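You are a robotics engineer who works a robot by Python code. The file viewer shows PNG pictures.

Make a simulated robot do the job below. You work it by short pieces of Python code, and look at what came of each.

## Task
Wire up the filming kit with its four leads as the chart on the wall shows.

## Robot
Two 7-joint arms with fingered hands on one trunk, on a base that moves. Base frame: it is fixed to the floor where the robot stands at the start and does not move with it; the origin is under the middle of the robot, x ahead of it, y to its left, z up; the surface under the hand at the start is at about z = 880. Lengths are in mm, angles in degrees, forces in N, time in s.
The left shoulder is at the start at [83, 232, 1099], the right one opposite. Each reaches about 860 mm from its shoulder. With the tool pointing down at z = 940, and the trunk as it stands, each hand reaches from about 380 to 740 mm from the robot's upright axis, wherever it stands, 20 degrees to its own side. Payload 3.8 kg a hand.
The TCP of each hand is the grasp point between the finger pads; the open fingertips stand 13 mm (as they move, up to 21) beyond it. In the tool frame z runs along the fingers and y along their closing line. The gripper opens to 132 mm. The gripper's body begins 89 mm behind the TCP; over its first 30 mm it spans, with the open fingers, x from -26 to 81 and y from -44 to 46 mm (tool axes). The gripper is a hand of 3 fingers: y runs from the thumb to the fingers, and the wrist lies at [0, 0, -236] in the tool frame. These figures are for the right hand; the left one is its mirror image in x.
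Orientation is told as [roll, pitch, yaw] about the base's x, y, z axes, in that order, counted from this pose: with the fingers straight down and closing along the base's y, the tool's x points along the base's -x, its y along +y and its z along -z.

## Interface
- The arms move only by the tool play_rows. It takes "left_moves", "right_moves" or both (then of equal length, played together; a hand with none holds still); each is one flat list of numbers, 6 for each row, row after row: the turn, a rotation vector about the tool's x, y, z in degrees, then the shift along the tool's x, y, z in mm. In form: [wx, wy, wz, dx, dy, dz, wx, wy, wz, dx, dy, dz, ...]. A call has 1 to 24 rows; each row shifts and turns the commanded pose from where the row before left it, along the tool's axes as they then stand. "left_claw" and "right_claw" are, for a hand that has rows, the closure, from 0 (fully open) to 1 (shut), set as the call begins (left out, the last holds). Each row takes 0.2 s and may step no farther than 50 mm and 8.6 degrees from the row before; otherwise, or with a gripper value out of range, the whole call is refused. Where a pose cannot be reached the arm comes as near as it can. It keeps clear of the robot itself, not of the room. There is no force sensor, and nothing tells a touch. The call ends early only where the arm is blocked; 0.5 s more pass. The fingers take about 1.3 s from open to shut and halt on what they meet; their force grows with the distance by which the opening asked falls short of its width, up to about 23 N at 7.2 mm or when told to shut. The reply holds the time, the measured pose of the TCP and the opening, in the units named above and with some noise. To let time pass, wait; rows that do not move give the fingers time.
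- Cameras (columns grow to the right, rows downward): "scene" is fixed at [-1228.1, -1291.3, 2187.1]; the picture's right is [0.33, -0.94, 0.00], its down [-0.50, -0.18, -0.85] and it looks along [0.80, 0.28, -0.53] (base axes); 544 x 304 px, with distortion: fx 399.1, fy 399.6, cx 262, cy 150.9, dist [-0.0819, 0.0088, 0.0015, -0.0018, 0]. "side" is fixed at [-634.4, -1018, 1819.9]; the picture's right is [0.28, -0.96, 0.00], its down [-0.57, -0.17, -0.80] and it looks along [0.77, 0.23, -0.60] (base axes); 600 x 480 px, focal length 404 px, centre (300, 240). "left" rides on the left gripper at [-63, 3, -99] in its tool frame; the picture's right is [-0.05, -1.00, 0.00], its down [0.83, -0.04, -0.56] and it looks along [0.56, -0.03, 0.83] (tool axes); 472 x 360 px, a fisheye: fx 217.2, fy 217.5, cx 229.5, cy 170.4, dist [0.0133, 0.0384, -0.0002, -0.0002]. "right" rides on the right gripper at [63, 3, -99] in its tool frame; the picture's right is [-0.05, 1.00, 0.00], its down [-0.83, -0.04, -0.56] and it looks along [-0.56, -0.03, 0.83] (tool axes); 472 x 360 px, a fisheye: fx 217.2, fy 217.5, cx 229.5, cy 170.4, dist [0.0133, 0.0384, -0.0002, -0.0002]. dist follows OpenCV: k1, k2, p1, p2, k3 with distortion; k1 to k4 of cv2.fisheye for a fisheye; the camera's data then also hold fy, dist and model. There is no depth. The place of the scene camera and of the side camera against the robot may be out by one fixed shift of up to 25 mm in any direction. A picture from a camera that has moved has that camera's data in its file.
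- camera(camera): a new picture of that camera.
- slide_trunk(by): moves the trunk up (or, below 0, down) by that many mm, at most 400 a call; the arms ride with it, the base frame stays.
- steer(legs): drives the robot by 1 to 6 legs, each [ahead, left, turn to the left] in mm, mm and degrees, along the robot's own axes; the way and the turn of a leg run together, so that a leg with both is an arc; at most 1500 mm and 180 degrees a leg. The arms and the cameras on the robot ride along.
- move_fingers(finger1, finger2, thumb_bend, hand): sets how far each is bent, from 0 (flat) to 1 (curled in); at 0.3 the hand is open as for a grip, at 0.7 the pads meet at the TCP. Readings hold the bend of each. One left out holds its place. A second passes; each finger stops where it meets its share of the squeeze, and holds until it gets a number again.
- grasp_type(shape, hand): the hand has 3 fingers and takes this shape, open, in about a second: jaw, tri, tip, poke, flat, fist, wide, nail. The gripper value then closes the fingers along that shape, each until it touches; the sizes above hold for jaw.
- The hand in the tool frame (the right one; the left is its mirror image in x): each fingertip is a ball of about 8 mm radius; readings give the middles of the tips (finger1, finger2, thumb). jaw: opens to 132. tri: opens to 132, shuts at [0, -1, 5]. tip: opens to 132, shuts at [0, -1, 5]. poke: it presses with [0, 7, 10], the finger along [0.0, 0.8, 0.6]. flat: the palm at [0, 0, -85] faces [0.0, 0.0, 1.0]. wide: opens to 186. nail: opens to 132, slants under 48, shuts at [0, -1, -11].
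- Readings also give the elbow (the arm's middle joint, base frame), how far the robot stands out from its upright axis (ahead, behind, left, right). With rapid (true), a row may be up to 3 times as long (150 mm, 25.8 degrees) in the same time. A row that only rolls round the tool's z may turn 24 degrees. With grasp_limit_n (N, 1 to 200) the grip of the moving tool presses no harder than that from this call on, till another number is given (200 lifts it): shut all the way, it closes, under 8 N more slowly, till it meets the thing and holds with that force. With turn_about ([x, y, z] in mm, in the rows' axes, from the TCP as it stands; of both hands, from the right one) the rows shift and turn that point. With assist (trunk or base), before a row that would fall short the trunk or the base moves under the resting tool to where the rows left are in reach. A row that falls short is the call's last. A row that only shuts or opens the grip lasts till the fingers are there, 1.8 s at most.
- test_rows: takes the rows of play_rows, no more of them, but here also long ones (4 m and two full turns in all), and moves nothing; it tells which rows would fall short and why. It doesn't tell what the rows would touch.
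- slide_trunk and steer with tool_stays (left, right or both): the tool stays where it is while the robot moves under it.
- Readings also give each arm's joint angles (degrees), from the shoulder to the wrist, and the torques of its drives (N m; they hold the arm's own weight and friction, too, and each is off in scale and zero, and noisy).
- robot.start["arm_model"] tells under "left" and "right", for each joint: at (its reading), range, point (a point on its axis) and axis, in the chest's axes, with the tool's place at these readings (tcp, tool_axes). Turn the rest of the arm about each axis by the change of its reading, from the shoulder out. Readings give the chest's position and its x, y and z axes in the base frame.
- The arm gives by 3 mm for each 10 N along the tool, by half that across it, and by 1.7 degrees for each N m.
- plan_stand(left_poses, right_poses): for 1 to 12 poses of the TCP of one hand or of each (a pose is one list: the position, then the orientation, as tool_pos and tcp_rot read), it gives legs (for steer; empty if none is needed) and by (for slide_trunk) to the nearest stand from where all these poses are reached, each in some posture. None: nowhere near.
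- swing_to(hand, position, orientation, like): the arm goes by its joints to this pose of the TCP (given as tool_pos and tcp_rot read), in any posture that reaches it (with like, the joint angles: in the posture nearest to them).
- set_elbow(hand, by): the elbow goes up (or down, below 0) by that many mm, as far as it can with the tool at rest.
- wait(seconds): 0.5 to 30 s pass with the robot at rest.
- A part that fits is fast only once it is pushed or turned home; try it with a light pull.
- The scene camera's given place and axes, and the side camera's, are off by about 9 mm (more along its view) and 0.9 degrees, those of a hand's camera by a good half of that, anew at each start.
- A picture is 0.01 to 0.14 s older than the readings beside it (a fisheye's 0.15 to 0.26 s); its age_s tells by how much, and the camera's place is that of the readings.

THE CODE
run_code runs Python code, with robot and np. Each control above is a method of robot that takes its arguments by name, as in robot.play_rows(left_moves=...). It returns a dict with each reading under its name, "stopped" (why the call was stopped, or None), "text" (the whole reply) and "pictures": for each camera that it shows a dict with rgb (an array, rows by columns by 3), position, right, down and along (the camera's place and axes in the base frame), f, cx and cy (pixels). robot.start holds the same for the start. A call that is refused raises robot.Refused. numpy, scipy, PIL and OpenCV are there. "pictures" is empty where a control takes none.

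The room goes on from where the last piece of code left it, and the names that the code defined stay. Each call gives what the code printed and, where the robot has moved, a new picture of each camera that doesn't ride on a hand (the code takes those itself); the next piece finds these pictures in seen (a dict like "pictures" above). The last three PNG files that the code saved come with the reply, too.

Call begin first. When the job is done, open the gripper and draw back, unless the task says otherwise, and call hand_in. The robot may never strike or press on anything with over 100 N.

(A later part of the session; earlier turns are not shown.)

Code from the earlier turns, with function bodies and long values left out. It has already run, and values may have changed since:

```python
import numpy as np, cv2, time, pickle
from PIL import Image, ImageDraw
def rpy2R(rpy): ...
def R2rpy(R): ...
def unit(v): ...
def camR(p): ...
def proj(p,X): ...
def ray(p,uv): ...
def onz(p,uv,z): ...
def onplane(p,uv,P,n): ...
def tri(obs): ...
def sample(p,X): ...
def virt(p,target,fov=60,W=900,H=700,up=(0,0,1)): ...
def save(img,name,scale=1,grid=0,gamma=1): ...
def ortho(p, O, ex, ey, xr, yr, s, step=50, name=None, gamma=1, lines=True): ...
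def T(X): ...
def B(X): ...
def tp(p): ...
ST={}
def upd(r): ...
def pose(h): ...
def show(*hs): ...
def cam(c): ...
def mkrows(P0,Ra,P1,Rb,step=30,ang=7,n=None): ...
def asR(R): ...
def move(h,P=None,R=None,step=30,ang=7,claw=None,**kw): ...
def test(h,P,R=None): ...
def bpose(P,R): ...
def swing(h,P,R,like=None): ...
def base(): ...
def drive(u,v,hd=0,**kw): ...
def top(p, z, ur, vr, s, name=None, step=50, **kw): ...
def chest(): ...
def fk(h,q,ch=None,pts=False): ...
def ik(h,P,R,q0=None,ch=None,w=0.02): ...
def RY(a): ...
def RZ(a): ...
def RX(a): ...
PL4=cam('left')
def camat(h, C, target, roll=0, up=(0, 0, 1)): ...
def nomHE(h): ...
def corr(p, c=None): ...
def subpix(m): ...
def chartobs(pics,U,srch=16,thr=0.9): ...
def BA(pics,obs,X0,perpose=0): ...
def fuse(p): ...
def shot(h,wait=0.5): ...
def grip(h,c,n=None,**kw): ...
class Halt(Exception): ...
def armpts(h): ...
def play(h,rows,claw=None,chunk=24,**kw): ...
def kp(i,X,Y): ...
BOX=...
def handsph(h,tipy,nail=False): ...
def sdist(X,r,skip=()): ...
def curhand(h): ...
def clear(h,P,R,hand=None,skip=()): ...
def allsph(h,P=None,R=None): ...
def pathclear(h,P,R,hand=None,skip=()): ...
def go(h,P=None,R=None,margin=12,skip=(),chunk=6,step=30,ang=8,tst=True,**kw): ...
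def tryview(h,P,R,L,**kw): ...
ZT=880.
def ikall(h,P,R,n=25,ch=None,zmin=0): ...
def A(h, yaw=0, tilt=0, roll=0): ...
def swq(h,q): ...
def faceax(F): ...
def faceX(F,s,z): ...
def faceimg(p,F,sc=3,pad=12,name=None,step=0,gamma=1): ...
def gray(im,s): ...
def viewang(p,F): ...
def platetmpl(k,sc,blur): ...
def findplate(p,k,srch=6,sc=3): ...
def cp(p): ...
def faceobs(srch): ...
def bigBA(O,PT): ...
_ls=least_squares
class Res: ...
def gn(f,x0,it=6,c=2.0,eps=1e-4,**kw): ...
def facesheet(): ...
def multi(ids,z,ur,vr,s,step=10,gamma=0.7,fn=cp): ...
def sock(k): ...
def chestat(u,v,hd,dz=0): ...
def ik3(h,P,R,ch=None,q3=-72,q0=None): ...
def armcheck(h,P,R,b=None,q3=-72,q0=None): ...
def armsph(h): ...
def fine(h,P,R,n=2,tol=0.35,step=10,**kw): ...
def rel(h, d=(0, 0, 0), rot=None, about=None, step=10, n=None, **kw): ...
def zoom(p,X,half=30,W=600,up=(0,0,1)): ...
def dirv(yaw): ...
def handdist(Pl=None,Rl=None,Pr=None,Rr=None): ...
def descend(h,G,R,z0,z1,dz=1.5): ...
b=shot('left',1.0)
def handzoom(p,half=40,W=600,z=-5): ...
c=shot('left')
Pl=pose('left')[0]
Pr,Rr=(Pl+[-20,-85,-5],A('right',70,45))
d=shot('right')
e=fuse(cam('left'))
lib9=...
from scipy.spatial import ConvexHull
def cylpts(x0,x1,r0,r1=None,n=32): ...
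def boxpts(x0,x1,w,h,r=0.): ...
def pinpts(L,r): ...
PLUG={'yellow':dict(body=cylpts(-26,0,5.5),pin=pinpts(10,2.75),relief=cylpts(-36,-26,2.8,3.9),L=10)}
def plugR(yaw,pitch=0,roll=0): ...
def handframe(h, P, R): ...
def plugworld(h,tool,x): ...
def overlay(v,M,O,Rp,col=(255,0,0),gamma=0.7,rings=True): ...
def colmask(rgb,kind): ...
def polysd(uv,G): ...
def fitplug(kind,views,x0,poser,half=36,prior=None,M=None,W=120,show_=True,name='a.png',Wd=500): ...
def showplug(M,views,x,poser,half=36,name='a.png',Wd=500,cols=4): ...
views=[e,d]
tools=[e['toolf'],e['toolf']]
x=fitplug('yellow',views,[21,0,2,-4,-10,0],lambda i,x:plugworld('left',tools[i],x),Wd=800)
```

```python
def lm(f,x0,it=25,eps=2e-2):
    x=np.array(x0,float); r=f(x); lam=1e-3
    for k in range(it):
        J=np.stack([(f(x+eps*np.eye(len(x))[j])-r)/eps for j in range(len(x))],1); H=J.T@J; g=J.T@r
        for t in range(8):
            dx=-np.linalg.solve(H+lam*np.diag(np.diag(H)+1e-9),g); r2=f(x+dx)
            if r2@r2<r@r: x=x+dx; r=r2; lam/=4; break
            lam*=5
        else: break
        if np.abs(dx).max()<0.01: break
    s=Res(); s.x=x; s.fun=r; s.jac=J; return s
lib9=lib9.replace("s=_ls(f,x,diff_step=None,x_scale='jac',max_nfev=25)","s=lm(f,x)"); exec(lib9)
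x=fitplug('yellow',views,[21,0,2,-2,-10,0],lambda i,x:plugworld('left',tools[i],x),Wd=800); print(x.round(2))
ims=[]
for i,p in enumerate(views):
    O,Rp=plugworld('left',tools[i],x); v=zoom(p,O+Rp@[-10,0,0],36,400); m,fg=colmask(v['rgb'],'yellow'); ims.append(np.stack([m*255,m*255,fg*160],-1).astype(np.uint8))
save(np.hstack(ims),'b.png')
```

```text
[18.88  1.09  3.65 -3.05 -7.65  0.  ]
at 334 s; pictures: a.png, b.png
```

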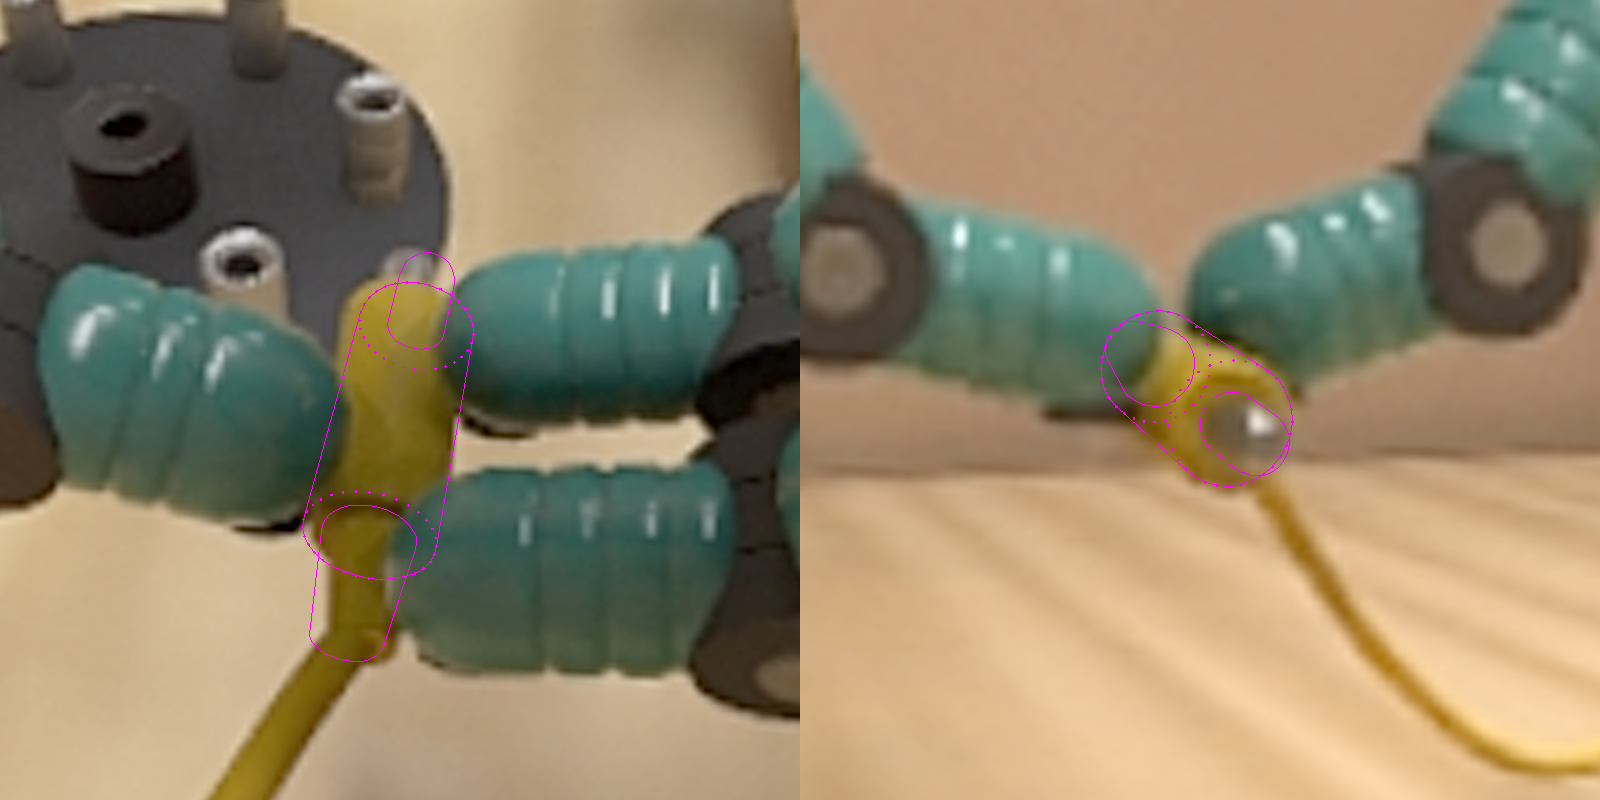

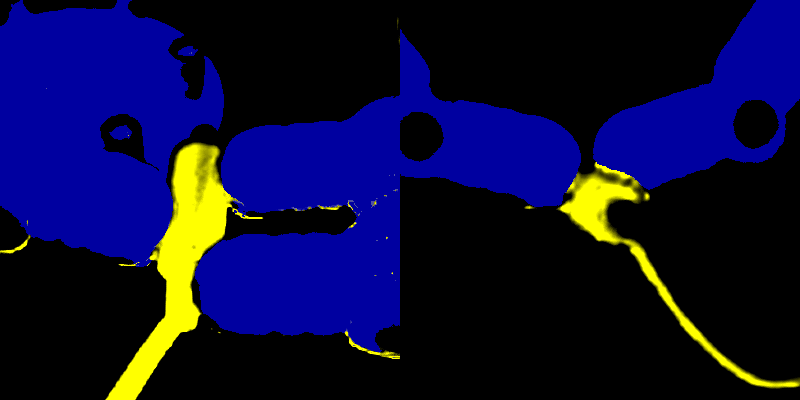

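```python
Pl=pose('left')[0]
for Pr,Rr in [(Pl+[-85,-75,0],A('right',45,45)),(Pl+[-80,-50,-10],A('right',30,50))]:
    print(handdist(Pr=Pr,Rr=Rr),armcheck('right',Pr,Rr),clear('right',Pr,Rr))
go('right',Pl+[-85,-75,0],A('right',45,45))
V=[]
for F in (5,10,23):
    grip('left',1.0,grasp_limit_n=F); upd(robot.wait(seconds=2)); d=shot('right'); e=fuse(cam('left')); V.append((d,e)); print(F,ST['left_opening'],ST['left_fingertips'],ST['left_bend'])
save(np.vstack([np.hstack([zoom(d,Pl+[0,-5,8],40,600)['rgb'] for d,e in V]),np.hstack([handzoom(e,40,600)['rgb'] for d,e in V])]),'a.png',gamma=0.7)
```

```text
62.8 ([112, 61, -72, 132, 59, -62, -29], np.float64(0.0), [296.0, -68.0, 1132.0], 187, 'bat') (32.2, 'disc', [0, -74, 4])
51.1 ([110, 48, -72, 132, 43, -81, -7], np.float64(0.0), [327.0, -9.0, 1101.0], 145, 'bat') (33.9, 'disc', [0, -74, 4])
5 5.0 [[-11.6, 8.5, -11.6], [12.0, 10.0, -11.3], [0.2, -12.9, -12.1]] [0.74, 0.74, 0.58]
10 3.1 [[-11.6, 8.5, -11.6], [11.6, 9.9, -10.7], [0.2, -12.9, -12.1]] [0.74, 0.74, 0.58]
23 1.5 [[-12.1, 6.7, -11.1], [12.8, 9.3, -10.6], [0.5, -13.2, -11.9]] [0.75, 0.74, 0.58]
at 344 s; pictures: scene, side, a.png
```

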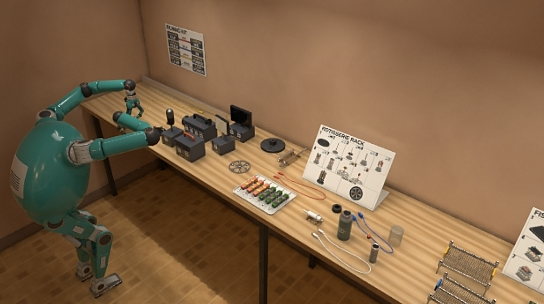

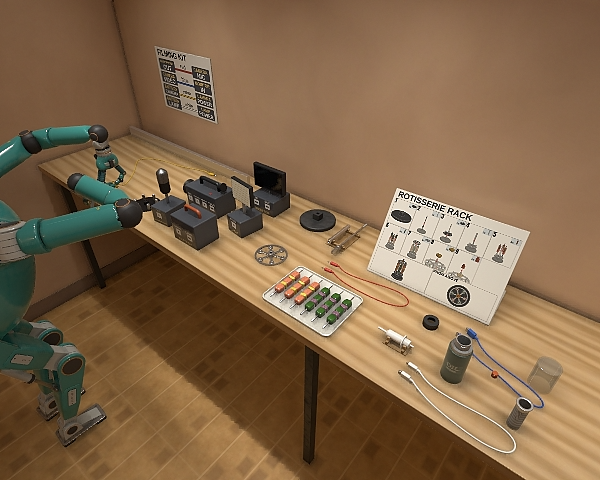

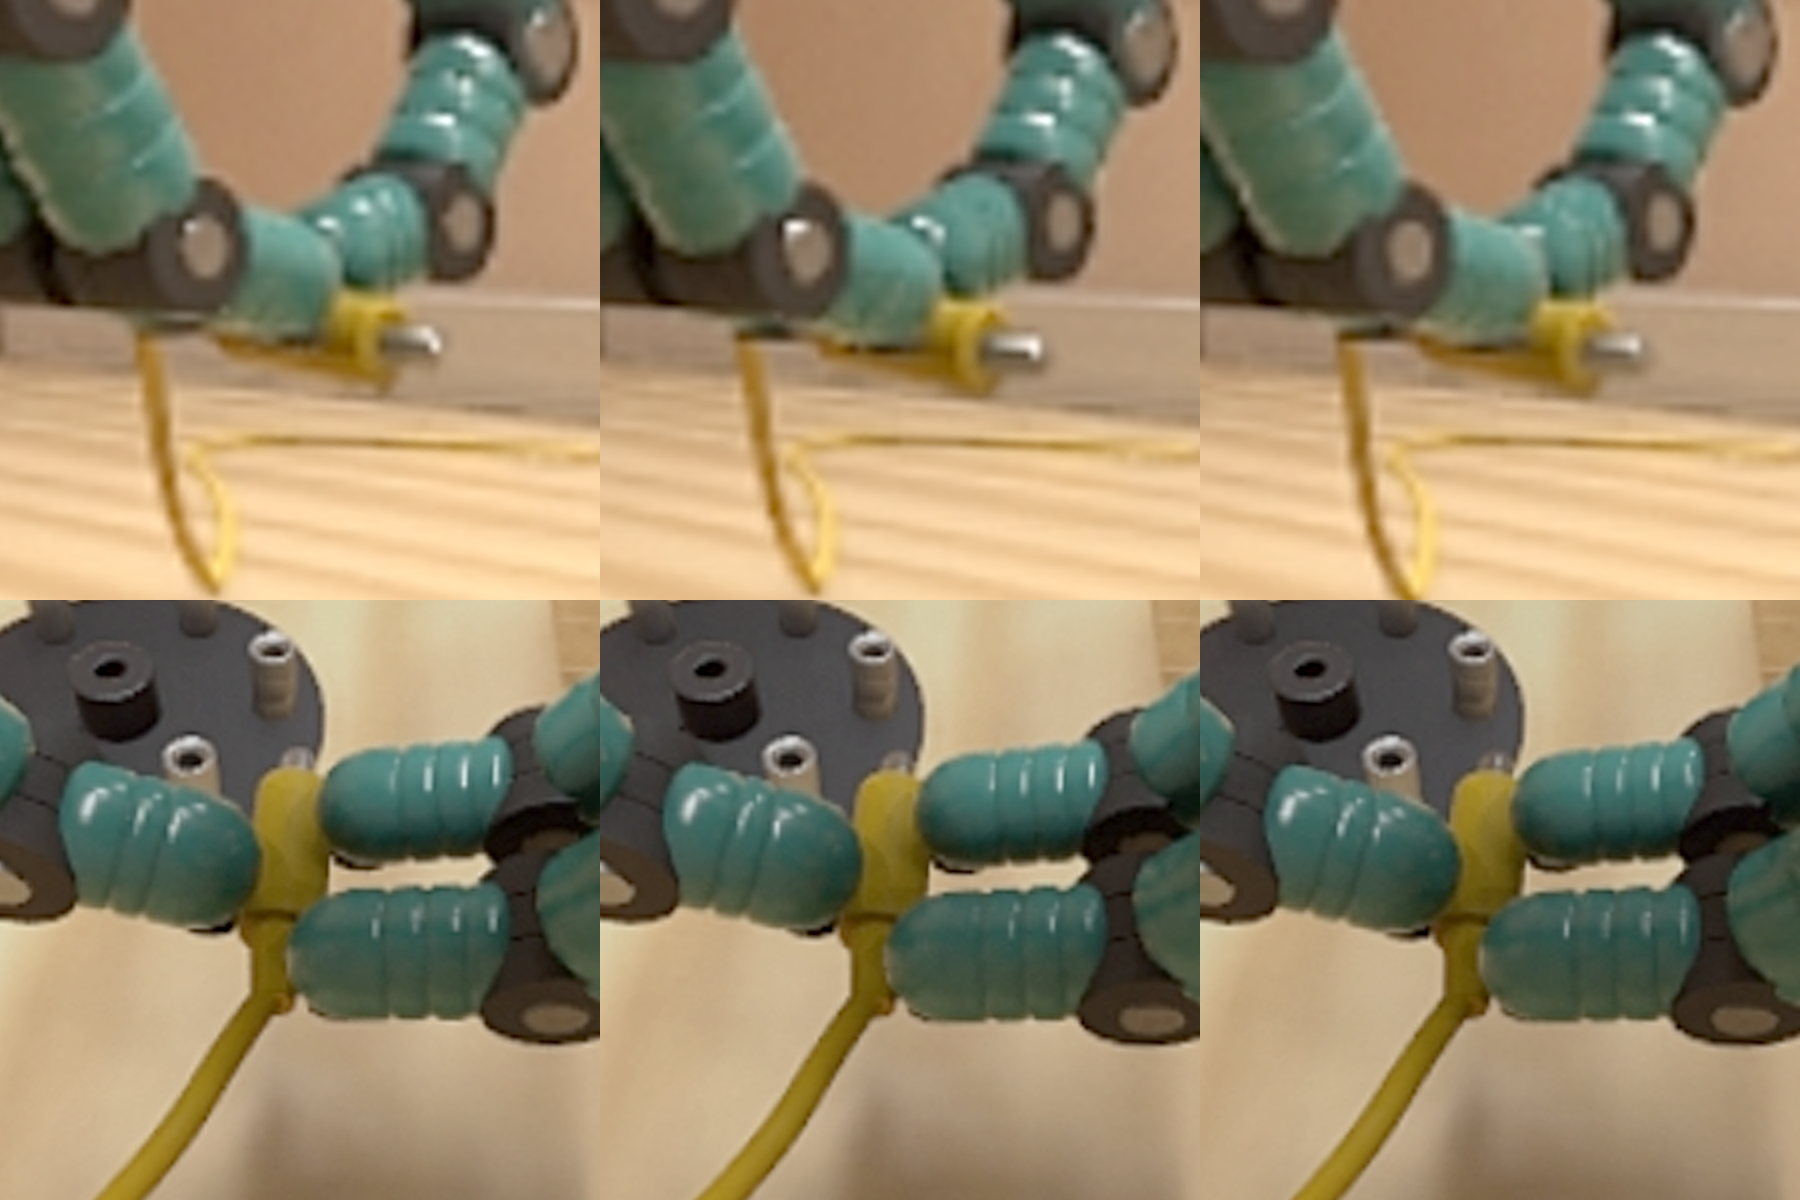

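```python
grip('left',1.0,grasp_limit_n=10)
go('right',[380,250,1120],A('right',45,35)); go('right',[400,100,1200],A('right',0,20))
go('left',[510,440,905],A('left',-90,0),step=15,margin=5)
fine('left',[510,440,884],A('left',-90,0),n=1,step=5); rel('left',[0,0,-2.5],step=2)
grip('left',0.8); rel('left',[0,0,60],step=10)
a=shot('left'); top(a,885.5,(460,560),(370,520),6,'a.png',10,lines=False,gamma=0.8)
upd(robot.grasp_type(shape='jaw',hand='left'))
go('left',[540,440,1160],A('left',-30,10)); show()
drive(110,130,0); drive(160,130,-18); show()
print(sdist(*armsph('left')),sdist(*armsph('right')))
```

```text
left pos [ 539.9  441.6 1162.3] rpy [  0.6  10.1 150.2] open 131.9 q [139, 47, -69, 54, 101, -109, -77] elb [ 299.  622. 1242.]
right pos [ 398.9  101.5 1200.9] rpy [ -0.4 -19.9  -0.1] open 131.7 q [145, 79, -66, 100, 109, -112, -32] elb [ 201. -116. 1258.]
base [-63. 331.] 0.2 trunk [-379.0, 102.0] t 360.2
left pos [ 772.3   51.  1161.5] rpy [  0.5  10.2 132.2] open 131.9 q [139, 47, -69, 54, 101, -109, -77] elb [ 601.  299. 1245.]
right pos [ 533.5 -228.8 1200. ] rpy [ -0.6 -19.9 -17.8] open 131.7 q [145, 79, -66, 100, 109, -112, -32] elb [ 281. -377. 1258.]
base [162. 130.] -17.7 trunk [-379.0, 103.0] t 364.2
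(np.float64(129.95562034795614), 'michead', np.int64(9)) (np.float64(277.3149113093162), 'bat', np.int64(2))
at 364 s; pictures: scene, side, a.png
```

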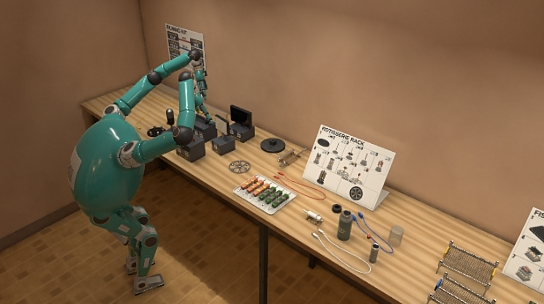

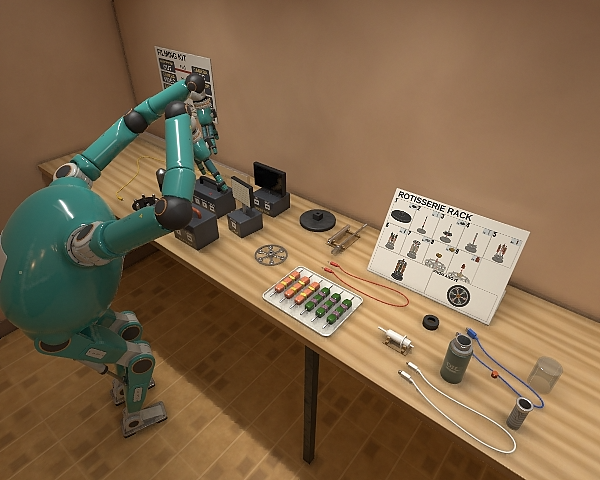

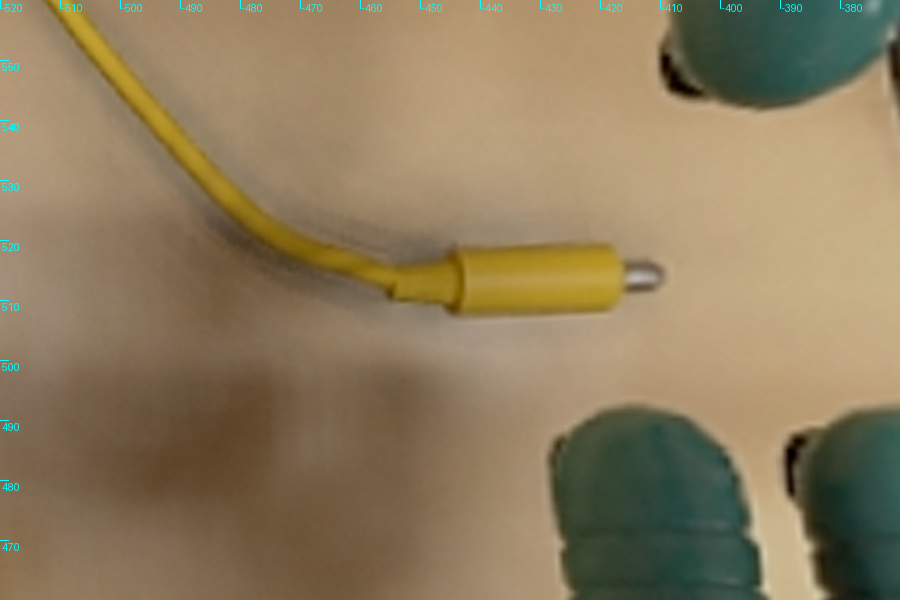

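```python
_drive=drive
def drive(u,v,hd=0,margin=20,**kw):
    b=base(); stay=kw.get('tool_stays','')
    S=[]
    for h in('left','right'):
        if stay in(h,'both'): continue
        S+= [allsph(h),armsph(h)]
    if S:
        X=np.vstack([s[0] for s in S]); r=np.concatenate([s[1] for s in S]); Xl=(X-[b[0],b[1],0])@RZ(b[2])
        n=int(max(3,np.hypot(u-b[0],v-b[1])/15,abs(hd-b[2])))
        d=min((sdist(Xl@RZ(b[2]+(hd-b[2])*f).T+[b[0]+(u-b[0])*f,b[1]+(v-b[1])*f,0],r) for f in np.linspace(1/n,1,n)),key=lambda a:a[0])
        if d[0]<margin: raise Halt('drive too near %s'%(d,))
    if u>190: raise Halt('base too near')
    r=_drive(u,v,hd,**kw)
    if r.get('stopped'): raise Halt(r['stopped'])
    return r
go('left',[800,330,1150],A('left',-70,0)); go('left',[868,298,960],A('left',-90,0)); show('left')
a=fine('left',[868,298,950],A('left',-90,0)); print(a['toolf'][0].round(1),ST['left_fingertips'])
save(a['rgb'][::-1,::-1],'a.png',2)
save(np.hstack([top(a,z,(880,1000),(250,370),6,None,10,lines=False,gamma=0.7) for z in (880,885.5,938)]),'b.png')
```

```text
left pos [868.4 300.3 960.6] rpy [ 0.  -0.3 90.1] open 131.9 q [124, 71, -92, 62, 107, -92, -146] elb [ 608.  442. 1179.]
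base [162. 130.] -17.7 trunk [-379.0, 103.0] t 369.8
[868.2 297.4 948.4] [[-11.9, 73.6, 5.2], [11.7, 74.2, 4.3], [-0.3, -74.8, 3.6]]
at 373 s; pictures: scene, side, a.png
```

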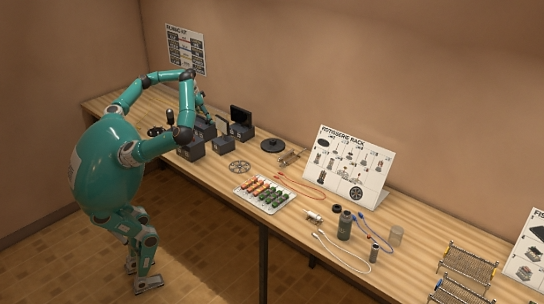

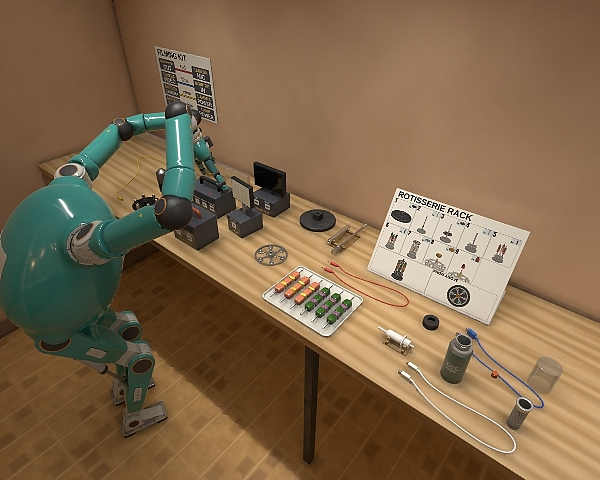

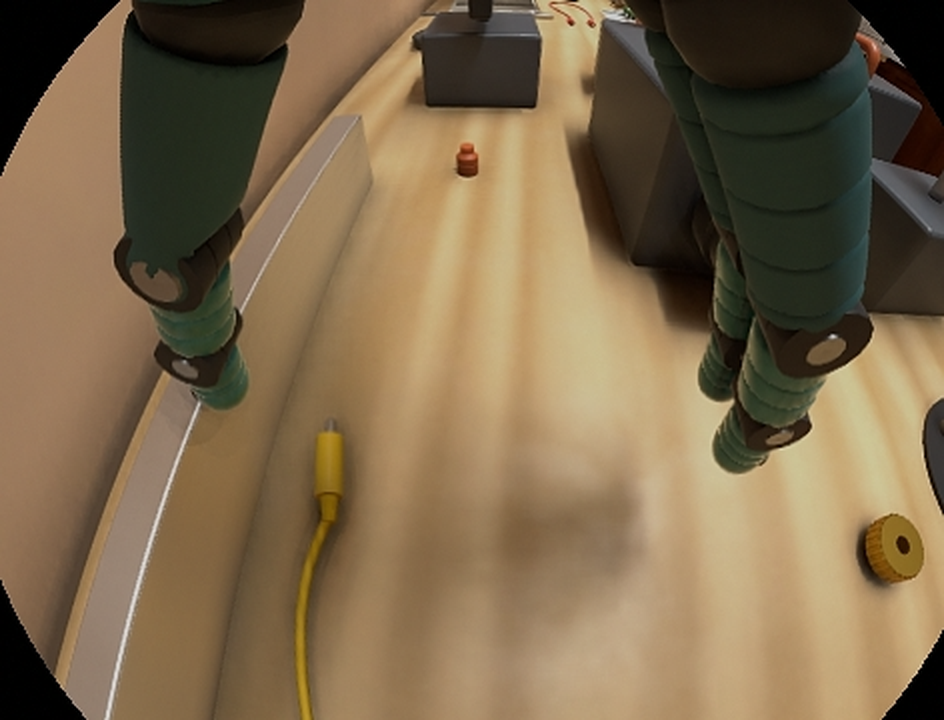

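```python
ims=[top(a,z,(900,1000),(200,420),4,None,10,lines=False,gamma=0.7) for z in (880,938)]
save(np.vstack(ims),'b.png')
# rail's end corner from two views
X,e=tri([(a,(471.5-359/2,359.5-119/2)),(fuse(PL4),(594/2.5-.5,268/2.5-.5))]); print(X.round(1),e)
X,e=tri([(a,(471.5-372/2,359.5-182/2)),(fuse(PL4),(592/2.5-.5,304/2.5-.5))]); print(X.round(1),e)
```

```text
[958.7  79.1 929.7] [0.73, 0.37]
[958.2  77.6 878.6] [0.35, 0.19]
at 373 s; pictures: b.png
```

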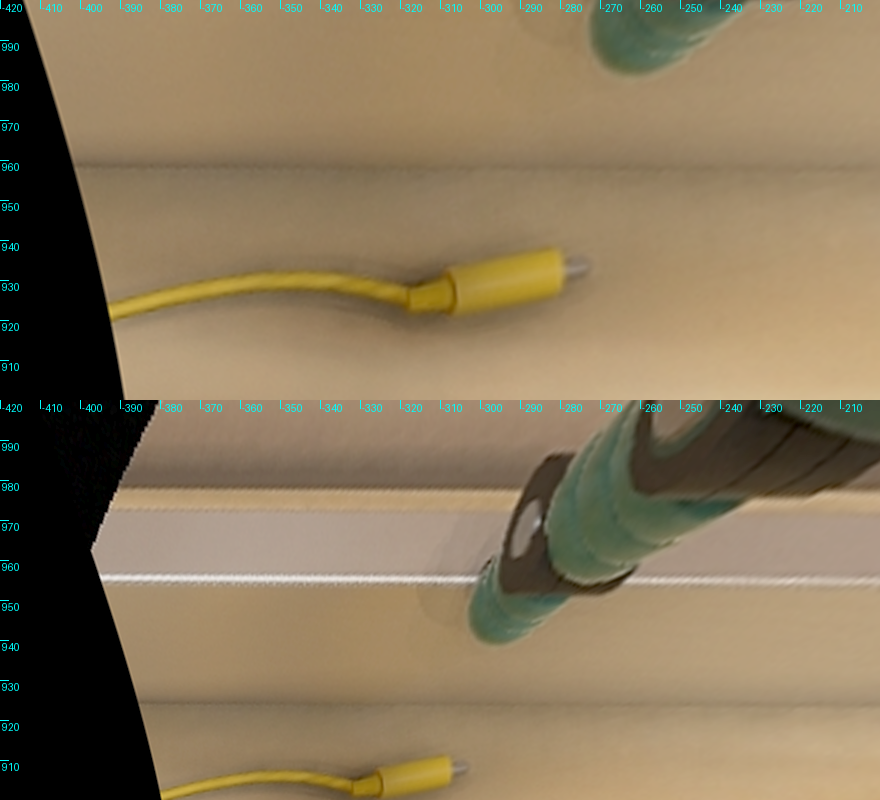

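```python
BOX['rail']=(958.5,976,77,1090,ZT,931,0)
R=A('left',-90,0)
fine('left',[869,301,935],R,n=1); fine('left',[869.2,301,905],R,n=1,step=8); a=fine('left',[869.4,301,894],R,n=1,step=4); print(a['toolf'][0].round(1))
rel('left',[-72,0,0],step=5); b=shot('left'); print(b['toolf'][0].round(1))
rel('left',[6,0,0],step=5); rel('left',[0,0,60],step=10); c=shot('left')
save(np.hstack([p['rgb'][::-1,::-1] for p in (a,b,c)]),'a.png',1.3)
top(c,885.5,(810,930),(240,380),6,'b.png',10,lines=False,gamma=0.7)
```

```text
[868.3 301.6 894. ]
[798.1 301.3 893.9]
at 385 s; pictures: scene, side, a.png, b.png
```

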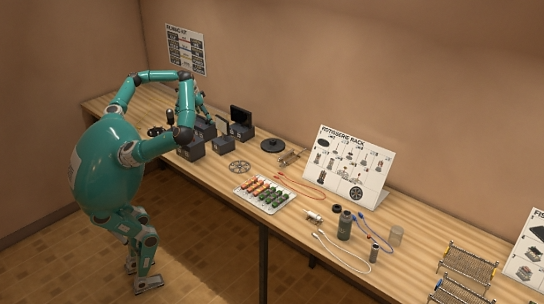

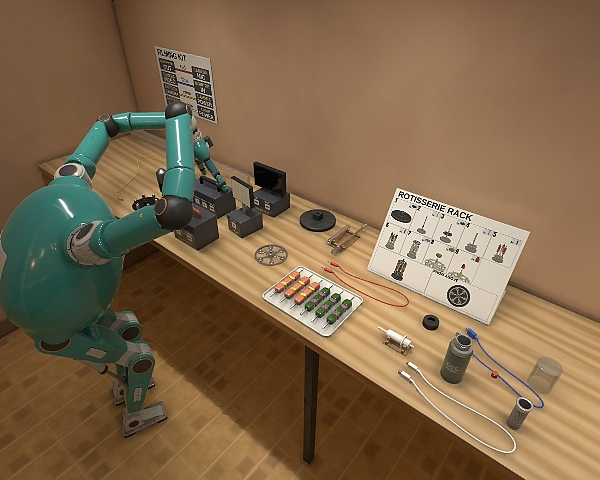

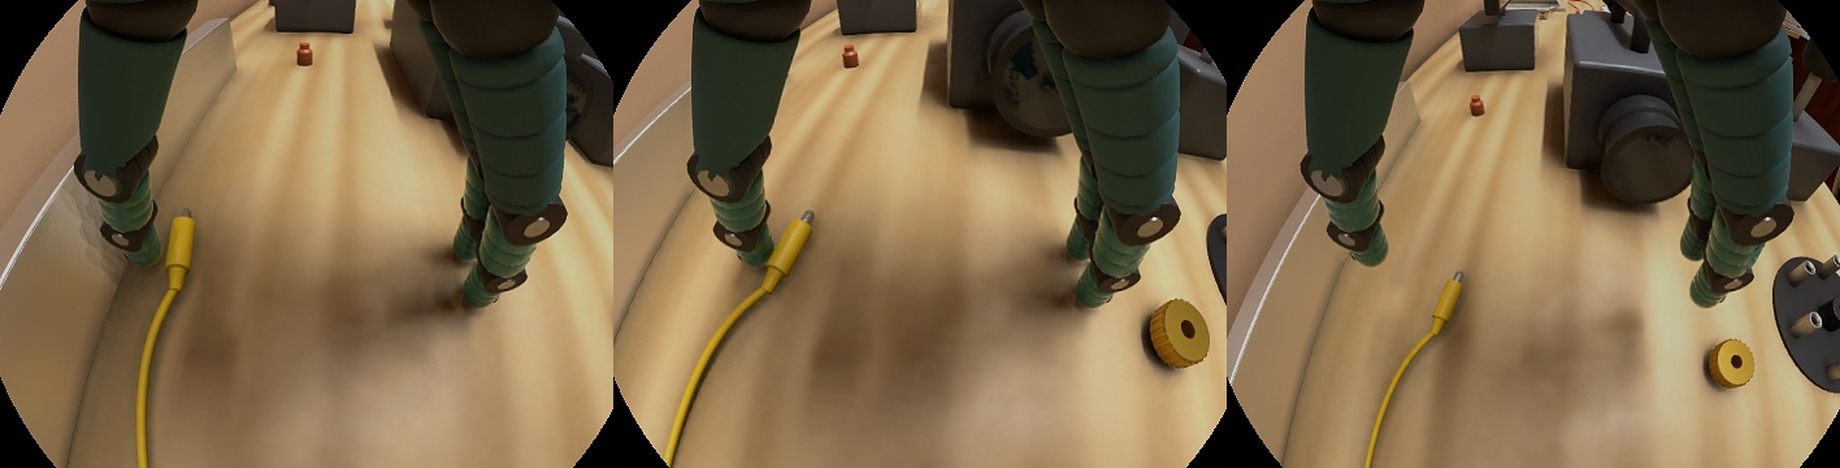

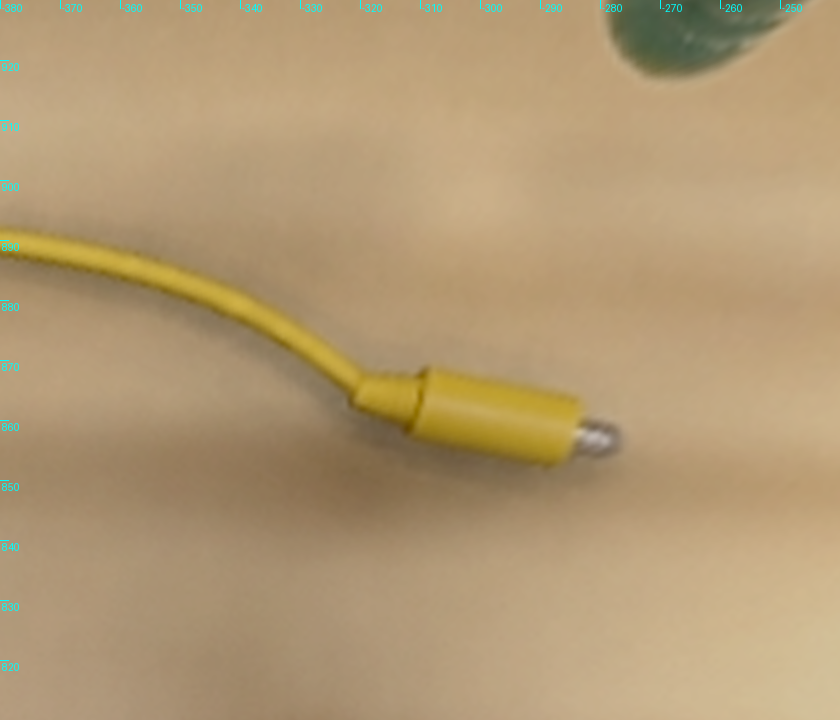

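```python
def colmask(rgb,kind):
    f=rgb.astype(np.float32)+2; r,g,b=f[...,0],f[...,1],f[...,2]
    if kind=='yellow': m=np.clip((0.46-b/g)/0.25+0.5,0,1)*(r>g*0.95)
    elif kind=='red': m=np.clip((0.52-g/r)/0.25+0.5,0,1)
    elif kind=='blue': m=np.clip((b/np.maximum(g,r)-1.2)/0.6+0.5,0,1)
    else: m=np.clip((b/r-0.78)/0.15+0.5,0,1)*np.clip((r/g-0.92)/0.08+0.5,0,1)*np.clip((g-95)/30+0.5,0,1)
    fing=(g>r*1.03)&((kind!='blue')|(b<g*1.2))|((f.max(-1)<70)&(f.max(-1)-f.min(-1)<22))
    return m,fing&(m<0.5)
def fittable(kind,views,x0,zax,**kw):
    poser=lambda i,x:(np.array([x[0],x[1],zax]),plugR(x[2]))
    return fitplug(kind,views,x0,poser,prior=[5,5,15],**kw)
upd(robot.grasp_type(shape='nail',hand='left')); grip('left',0.82)
yw=-101.4; G=np.array([858.2,286,0])-dirv(yw)*21; R=A('left',yw)
print(armcheck('left',[G[0],G[1],877],R),clear('left',[G[0],G[1],877],R,skip=('table',)))
go('left',[G[0],G[1],930],R); a=fine('left',[G[0],G[1],905],R,n=1)
x=fittable('yellow',[a,c],[858.2,286,yw],885.5,Wd=700); print(x.round(2))
```

```text
([103, 72, -72, 68, 95, -90, -154], np.float64(0.0), [609.0, 465.0, 1112.0], 136, 'wall') (28.3, 'rail', [0, -58, -45])
[ 857.91  285.41 -100.93]
at 392 s; pictures: scene, side, a.png
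```

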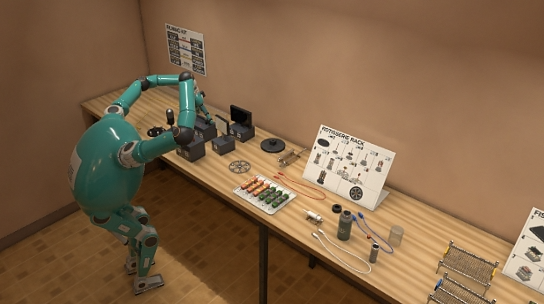

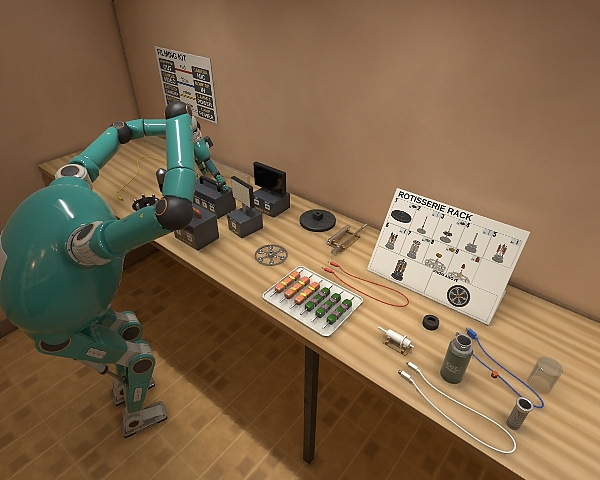

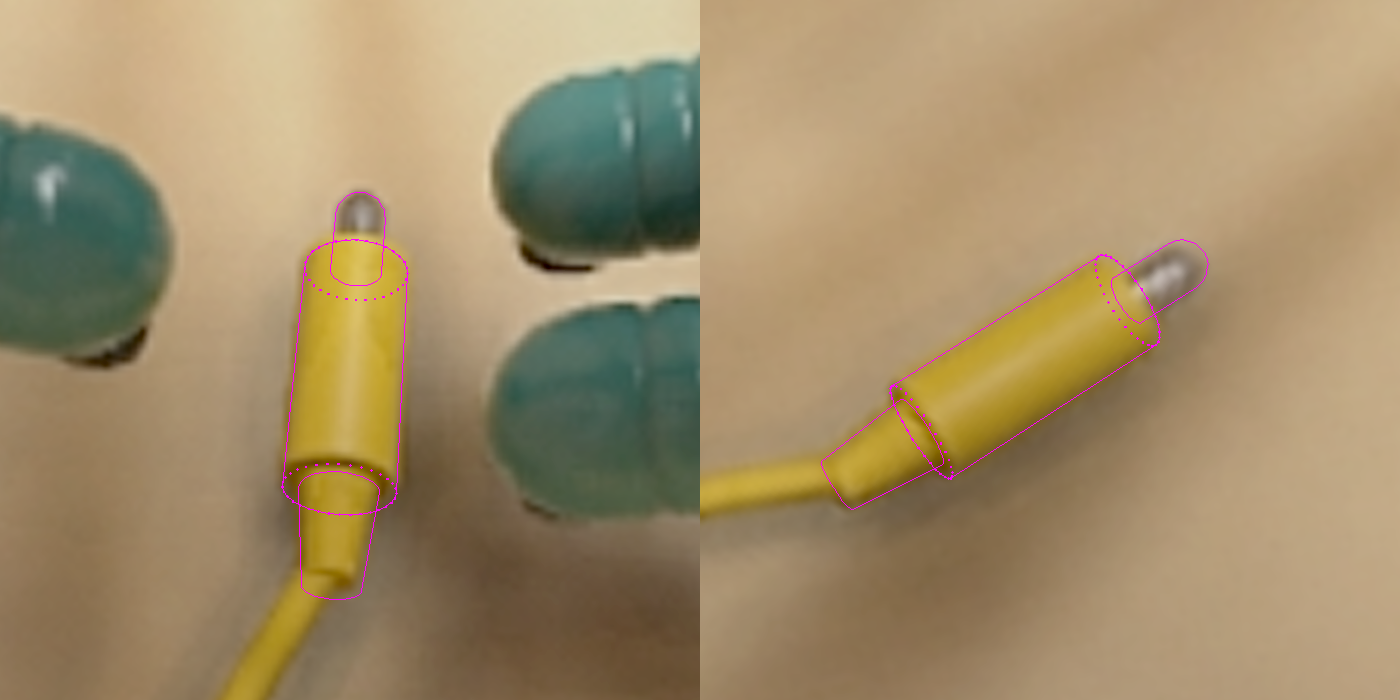

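```python
def pick(h,x,off,zg=877.,tilt=0,roll=0,F1=5,F2=10,lift=64):
    yw=x[2]; R=A(h,yw,tilt,roll); G=np.array([x[0],x[1],0])-dirv(yw)*off+RZ(yw)@[0,-1.0 if h=='left' else 1.0,0]
    fine(h,[G[0],G[1],zg+9],R,n=2,step=8)
    P,Ra=pose(h); p=shot(h,0); dz=zg-p['toolf'][0][2]; exy=G[:2]-p['toolf'][0][:2]
    play(h,mkrows(P,Ra,P+[exy[0]*.5,exy[1]*.5,dz],Ra,3)); a=shot(h); print('down',a['toolf'][0].round(1),G.round(1))
    grip(h,1.0,grasp_limit_n=F1); b=shot(h,1.0); print('shut',ST[h+'_opening'],ST[h+'_fingertips'])
    rel(h,[0,0,lift],step=8); c=shot(h); print('lifted',ST[h+'_opening'],ST[h+'_fingertips'])
    grip(h,1.0,grasp_limit_n=F2); d=shot(h,1.0); print('firm',ST[h+'_opening'],ST[h+'_fingertips'])
    save(np.hstack([handzoom(p,38,480)['rgb'] for p in (a,b,c,d)]),'a.png',gamma=0.7); return d
HL=pick('left',x,21.)
```

```text
down [860.3 305.1 876.4] [860.9 306.2   0. ]
shut 5.6 [[-12.3, 8.8, -10.6], [12.3, 9.7, -11.4], [-0.2, -13.9, -11.9]]
lifted 5.5 [[-12.3, 8.8, -10.6], [12.3, 9.7, -11.4], [-0.2, -13.9, -11.9]]
firm 4.6 [[-12.5, 8.3, -11.6], [12.3, 9.7, -11.4], [-0.1, -12.9, -11.5]]
at 403 s; pictures: scene, side, a.png
```

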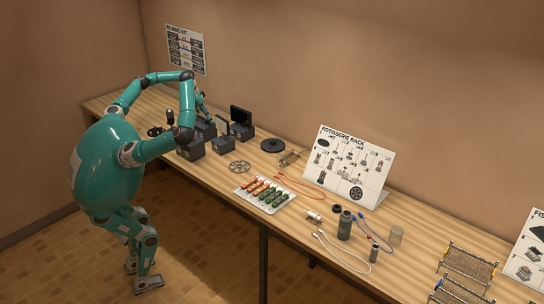

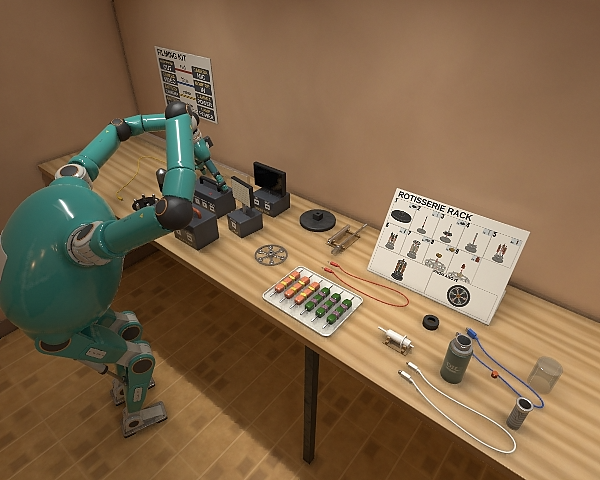

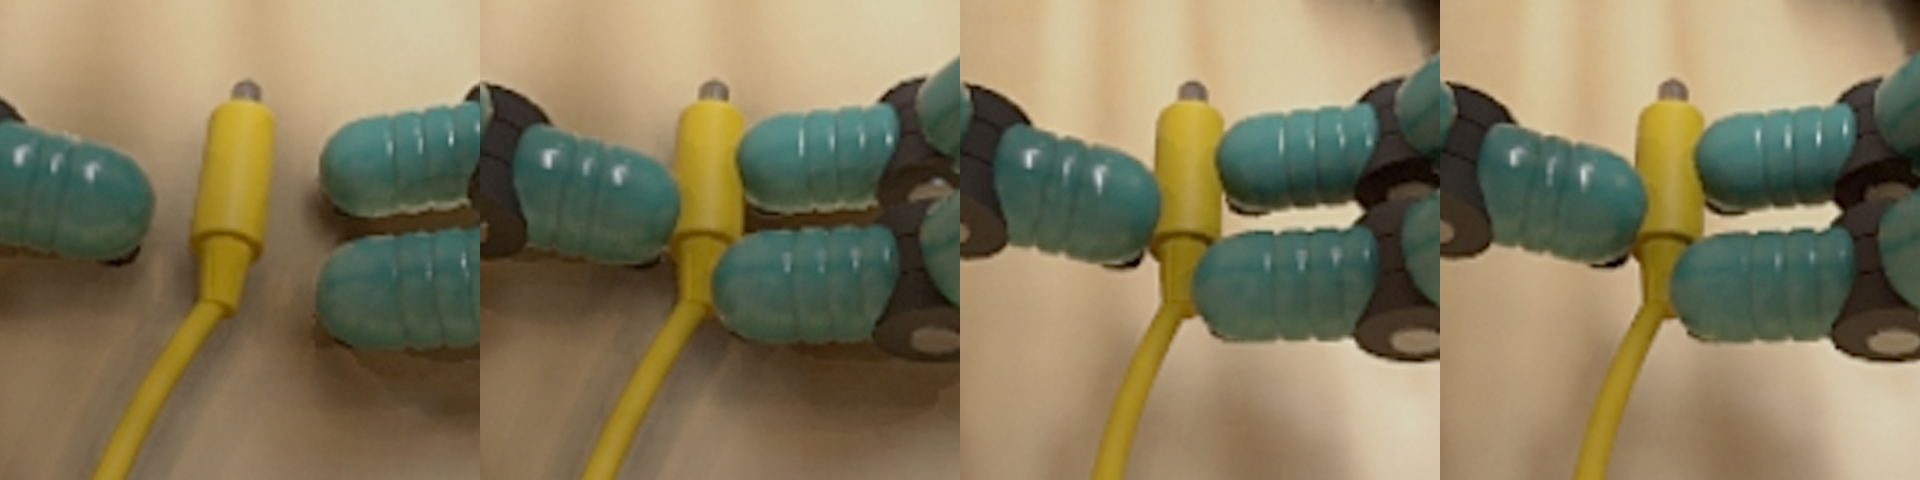

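```python
def held(h):
    if ST[h+'_opening']<0.6: raise Halt(h+' hand lost its plug')
go('left',[780,430,1020],A('left',-80,0),step=15,ang=5); held('left')
drive(100,260,-8,tool_stays='left'); held('left')
go('left',[640,620,1050],A('left',-60,0),step=15,ang=5); held('left')
drive(0,420,0,tool_stays='left'); held('left'); show()
upd(robot.grasp_type(shape='nail',hand='right')); grip('right',0.82,grasp_limit_n=200); print(ST['right_opening'],ST['right_fingertips'])
yw=-88; G=np.array([514,419,0])-dirv(yw)*21; R=A('right',yw)
print(armcheck('right',[G[0],G[1],877],R),armcheck('right',[G[0],G[1],1100],R),clear('right',[G[0],G[1],877],R,skip=('table',)),handdist(Pr=np.array([G[0],G[1],950]),Rr=R))
e=fuse(cam('left')); save(np.hstack([handzoom(p,38,480)['rgb'] for p in (HL,e)]),'a.png',gamma=0.7)
```

```text
left pos [ 641.8  619.1 1051. ] rpy [ -0.4  -0.3 119.7] open 4.3 q [135, 51, -90, 52, 110, -102, -120] elb [ 380.  745. 1218.]
right pos [ 468.1  190.2 1200.8] rpy [ -0.5 -19.8  -0.5] open 131.7 q [145, 79, -65, 100, 109, -112, -32] elb [ 268.  -29. 1255.]
base [  6. 423.] -0.3 trunk [-379.0, 103.0] t 421.4
23.5 [[11.0, 18.8, -10.8], [-11.6, 18.9, -11.4], [0.4, -21.0, -12.6]]
([115, 35, -72, 86, 92, -93, 74], np.float64(0.0), [413.0, 159.0, 1099.0], 77, 'michead') ([140, 35, -72, 67, 111, -107, 65], np.float64(0.0), [380.0, 191.0, 1238.0], 161, 'michead') (50.6, 'disc', [-12, 52, -54]) 87.8
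at 425 s; pictures: scene, side, a.png
```

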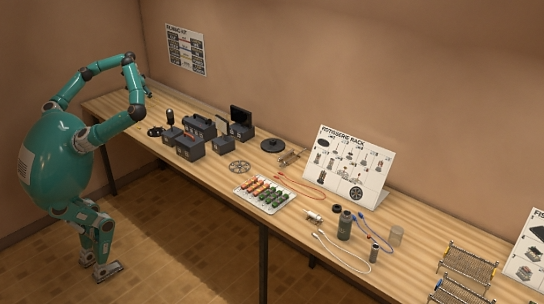

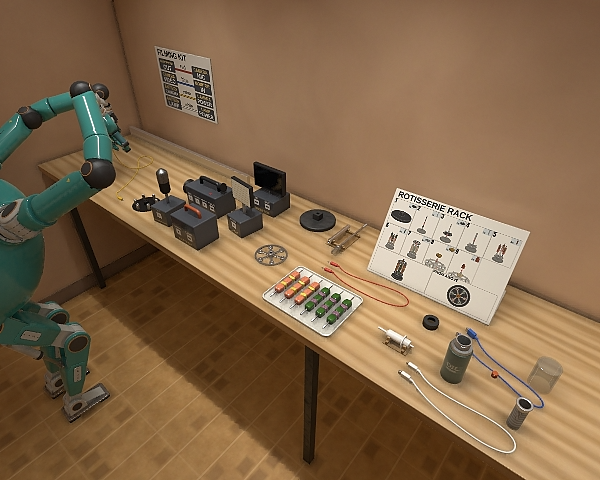

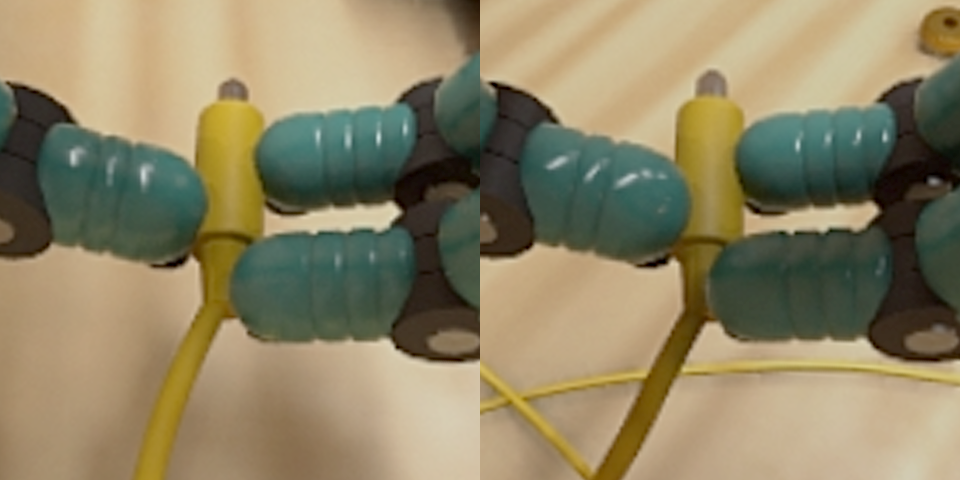

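```python
go('right',[470,370,1150],A('right',-45,5)); go('right',[G[0],G[1],1000],R); go('right',[G[0],G[1],930],R); c=shot('right')
a=fine('right',[G[0],G[1],905],R,n=1)
x=fittable('yellow',[a,c],[514,419,yw],885.5,Wd=600); print(x.round(2)); show('right')
```

```text
[512.5  420.17 -88.39]
right pos [513.7 439.  904.8] rpy [ -0.1   0.2 -87.8] open 22.9 q [133, 38, -94, 86, 111, -78, 70] elb [ 399.  166. 1191.]
base [  6. 424.] -0.3 trunk [-379.0, 103.0] t 432.5
at 432 s; pictures: scene, side, a.png
```

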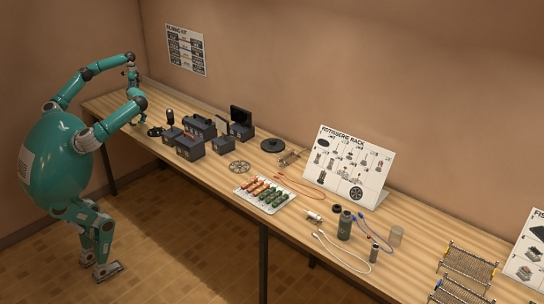

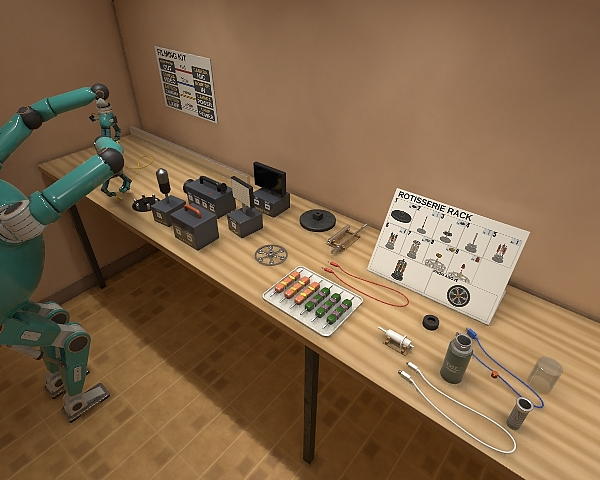

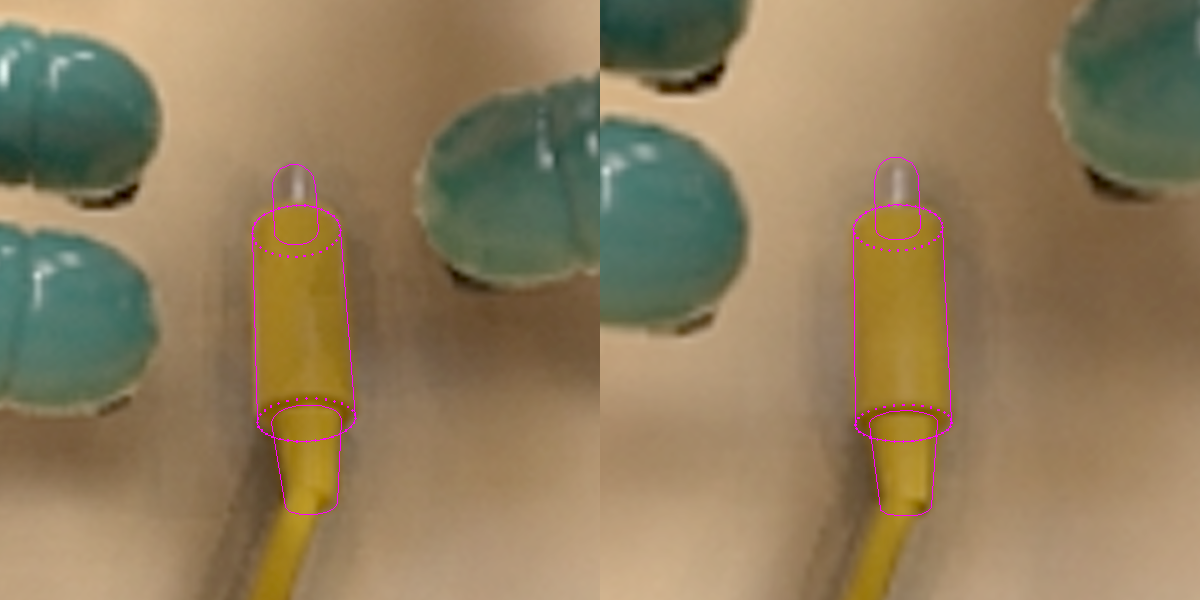

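```python
HR=pick('right',x,20.5,zg=876.5); show()
```

```text
down [512.4 440.1 877.6] [512.9 440.7   0. ]
shut 5.4 [[11.3, 8.7, -11.0], [-12.6, 10.2, -10.6], [0.4, -14.2, -12.2]]
lifted 4.7 [[11.3, 8.7, -11.0], [-11.6, 10.0, -10.3], [0.0, -12.5, -11.9]]
firm 4.1 [[11.5, 7.6, -11.0], [-11.6, 10.0, -10.3], [0.0, -12.5, -11.9]]
left pos [ 641.7  618.8 1051. ] rpy [ -0.3  -0.3 119.7] open 4.1 q [136, 51, -90, 52, 110, -102, -120] elb [ 378.  744. 1217.]
right pos [512.8 441.6 940.8] rpy [  0.2   0.  -88.6] open 4.1 q [136, 38, -93, 85, 114, -82, 70] elb [ 391.  171. 1210.]
base [  6. 424.] -0.3 trunk [-379.0, 103.0] t 443.2
at 443 s; pictures: scene, side, a.png
```

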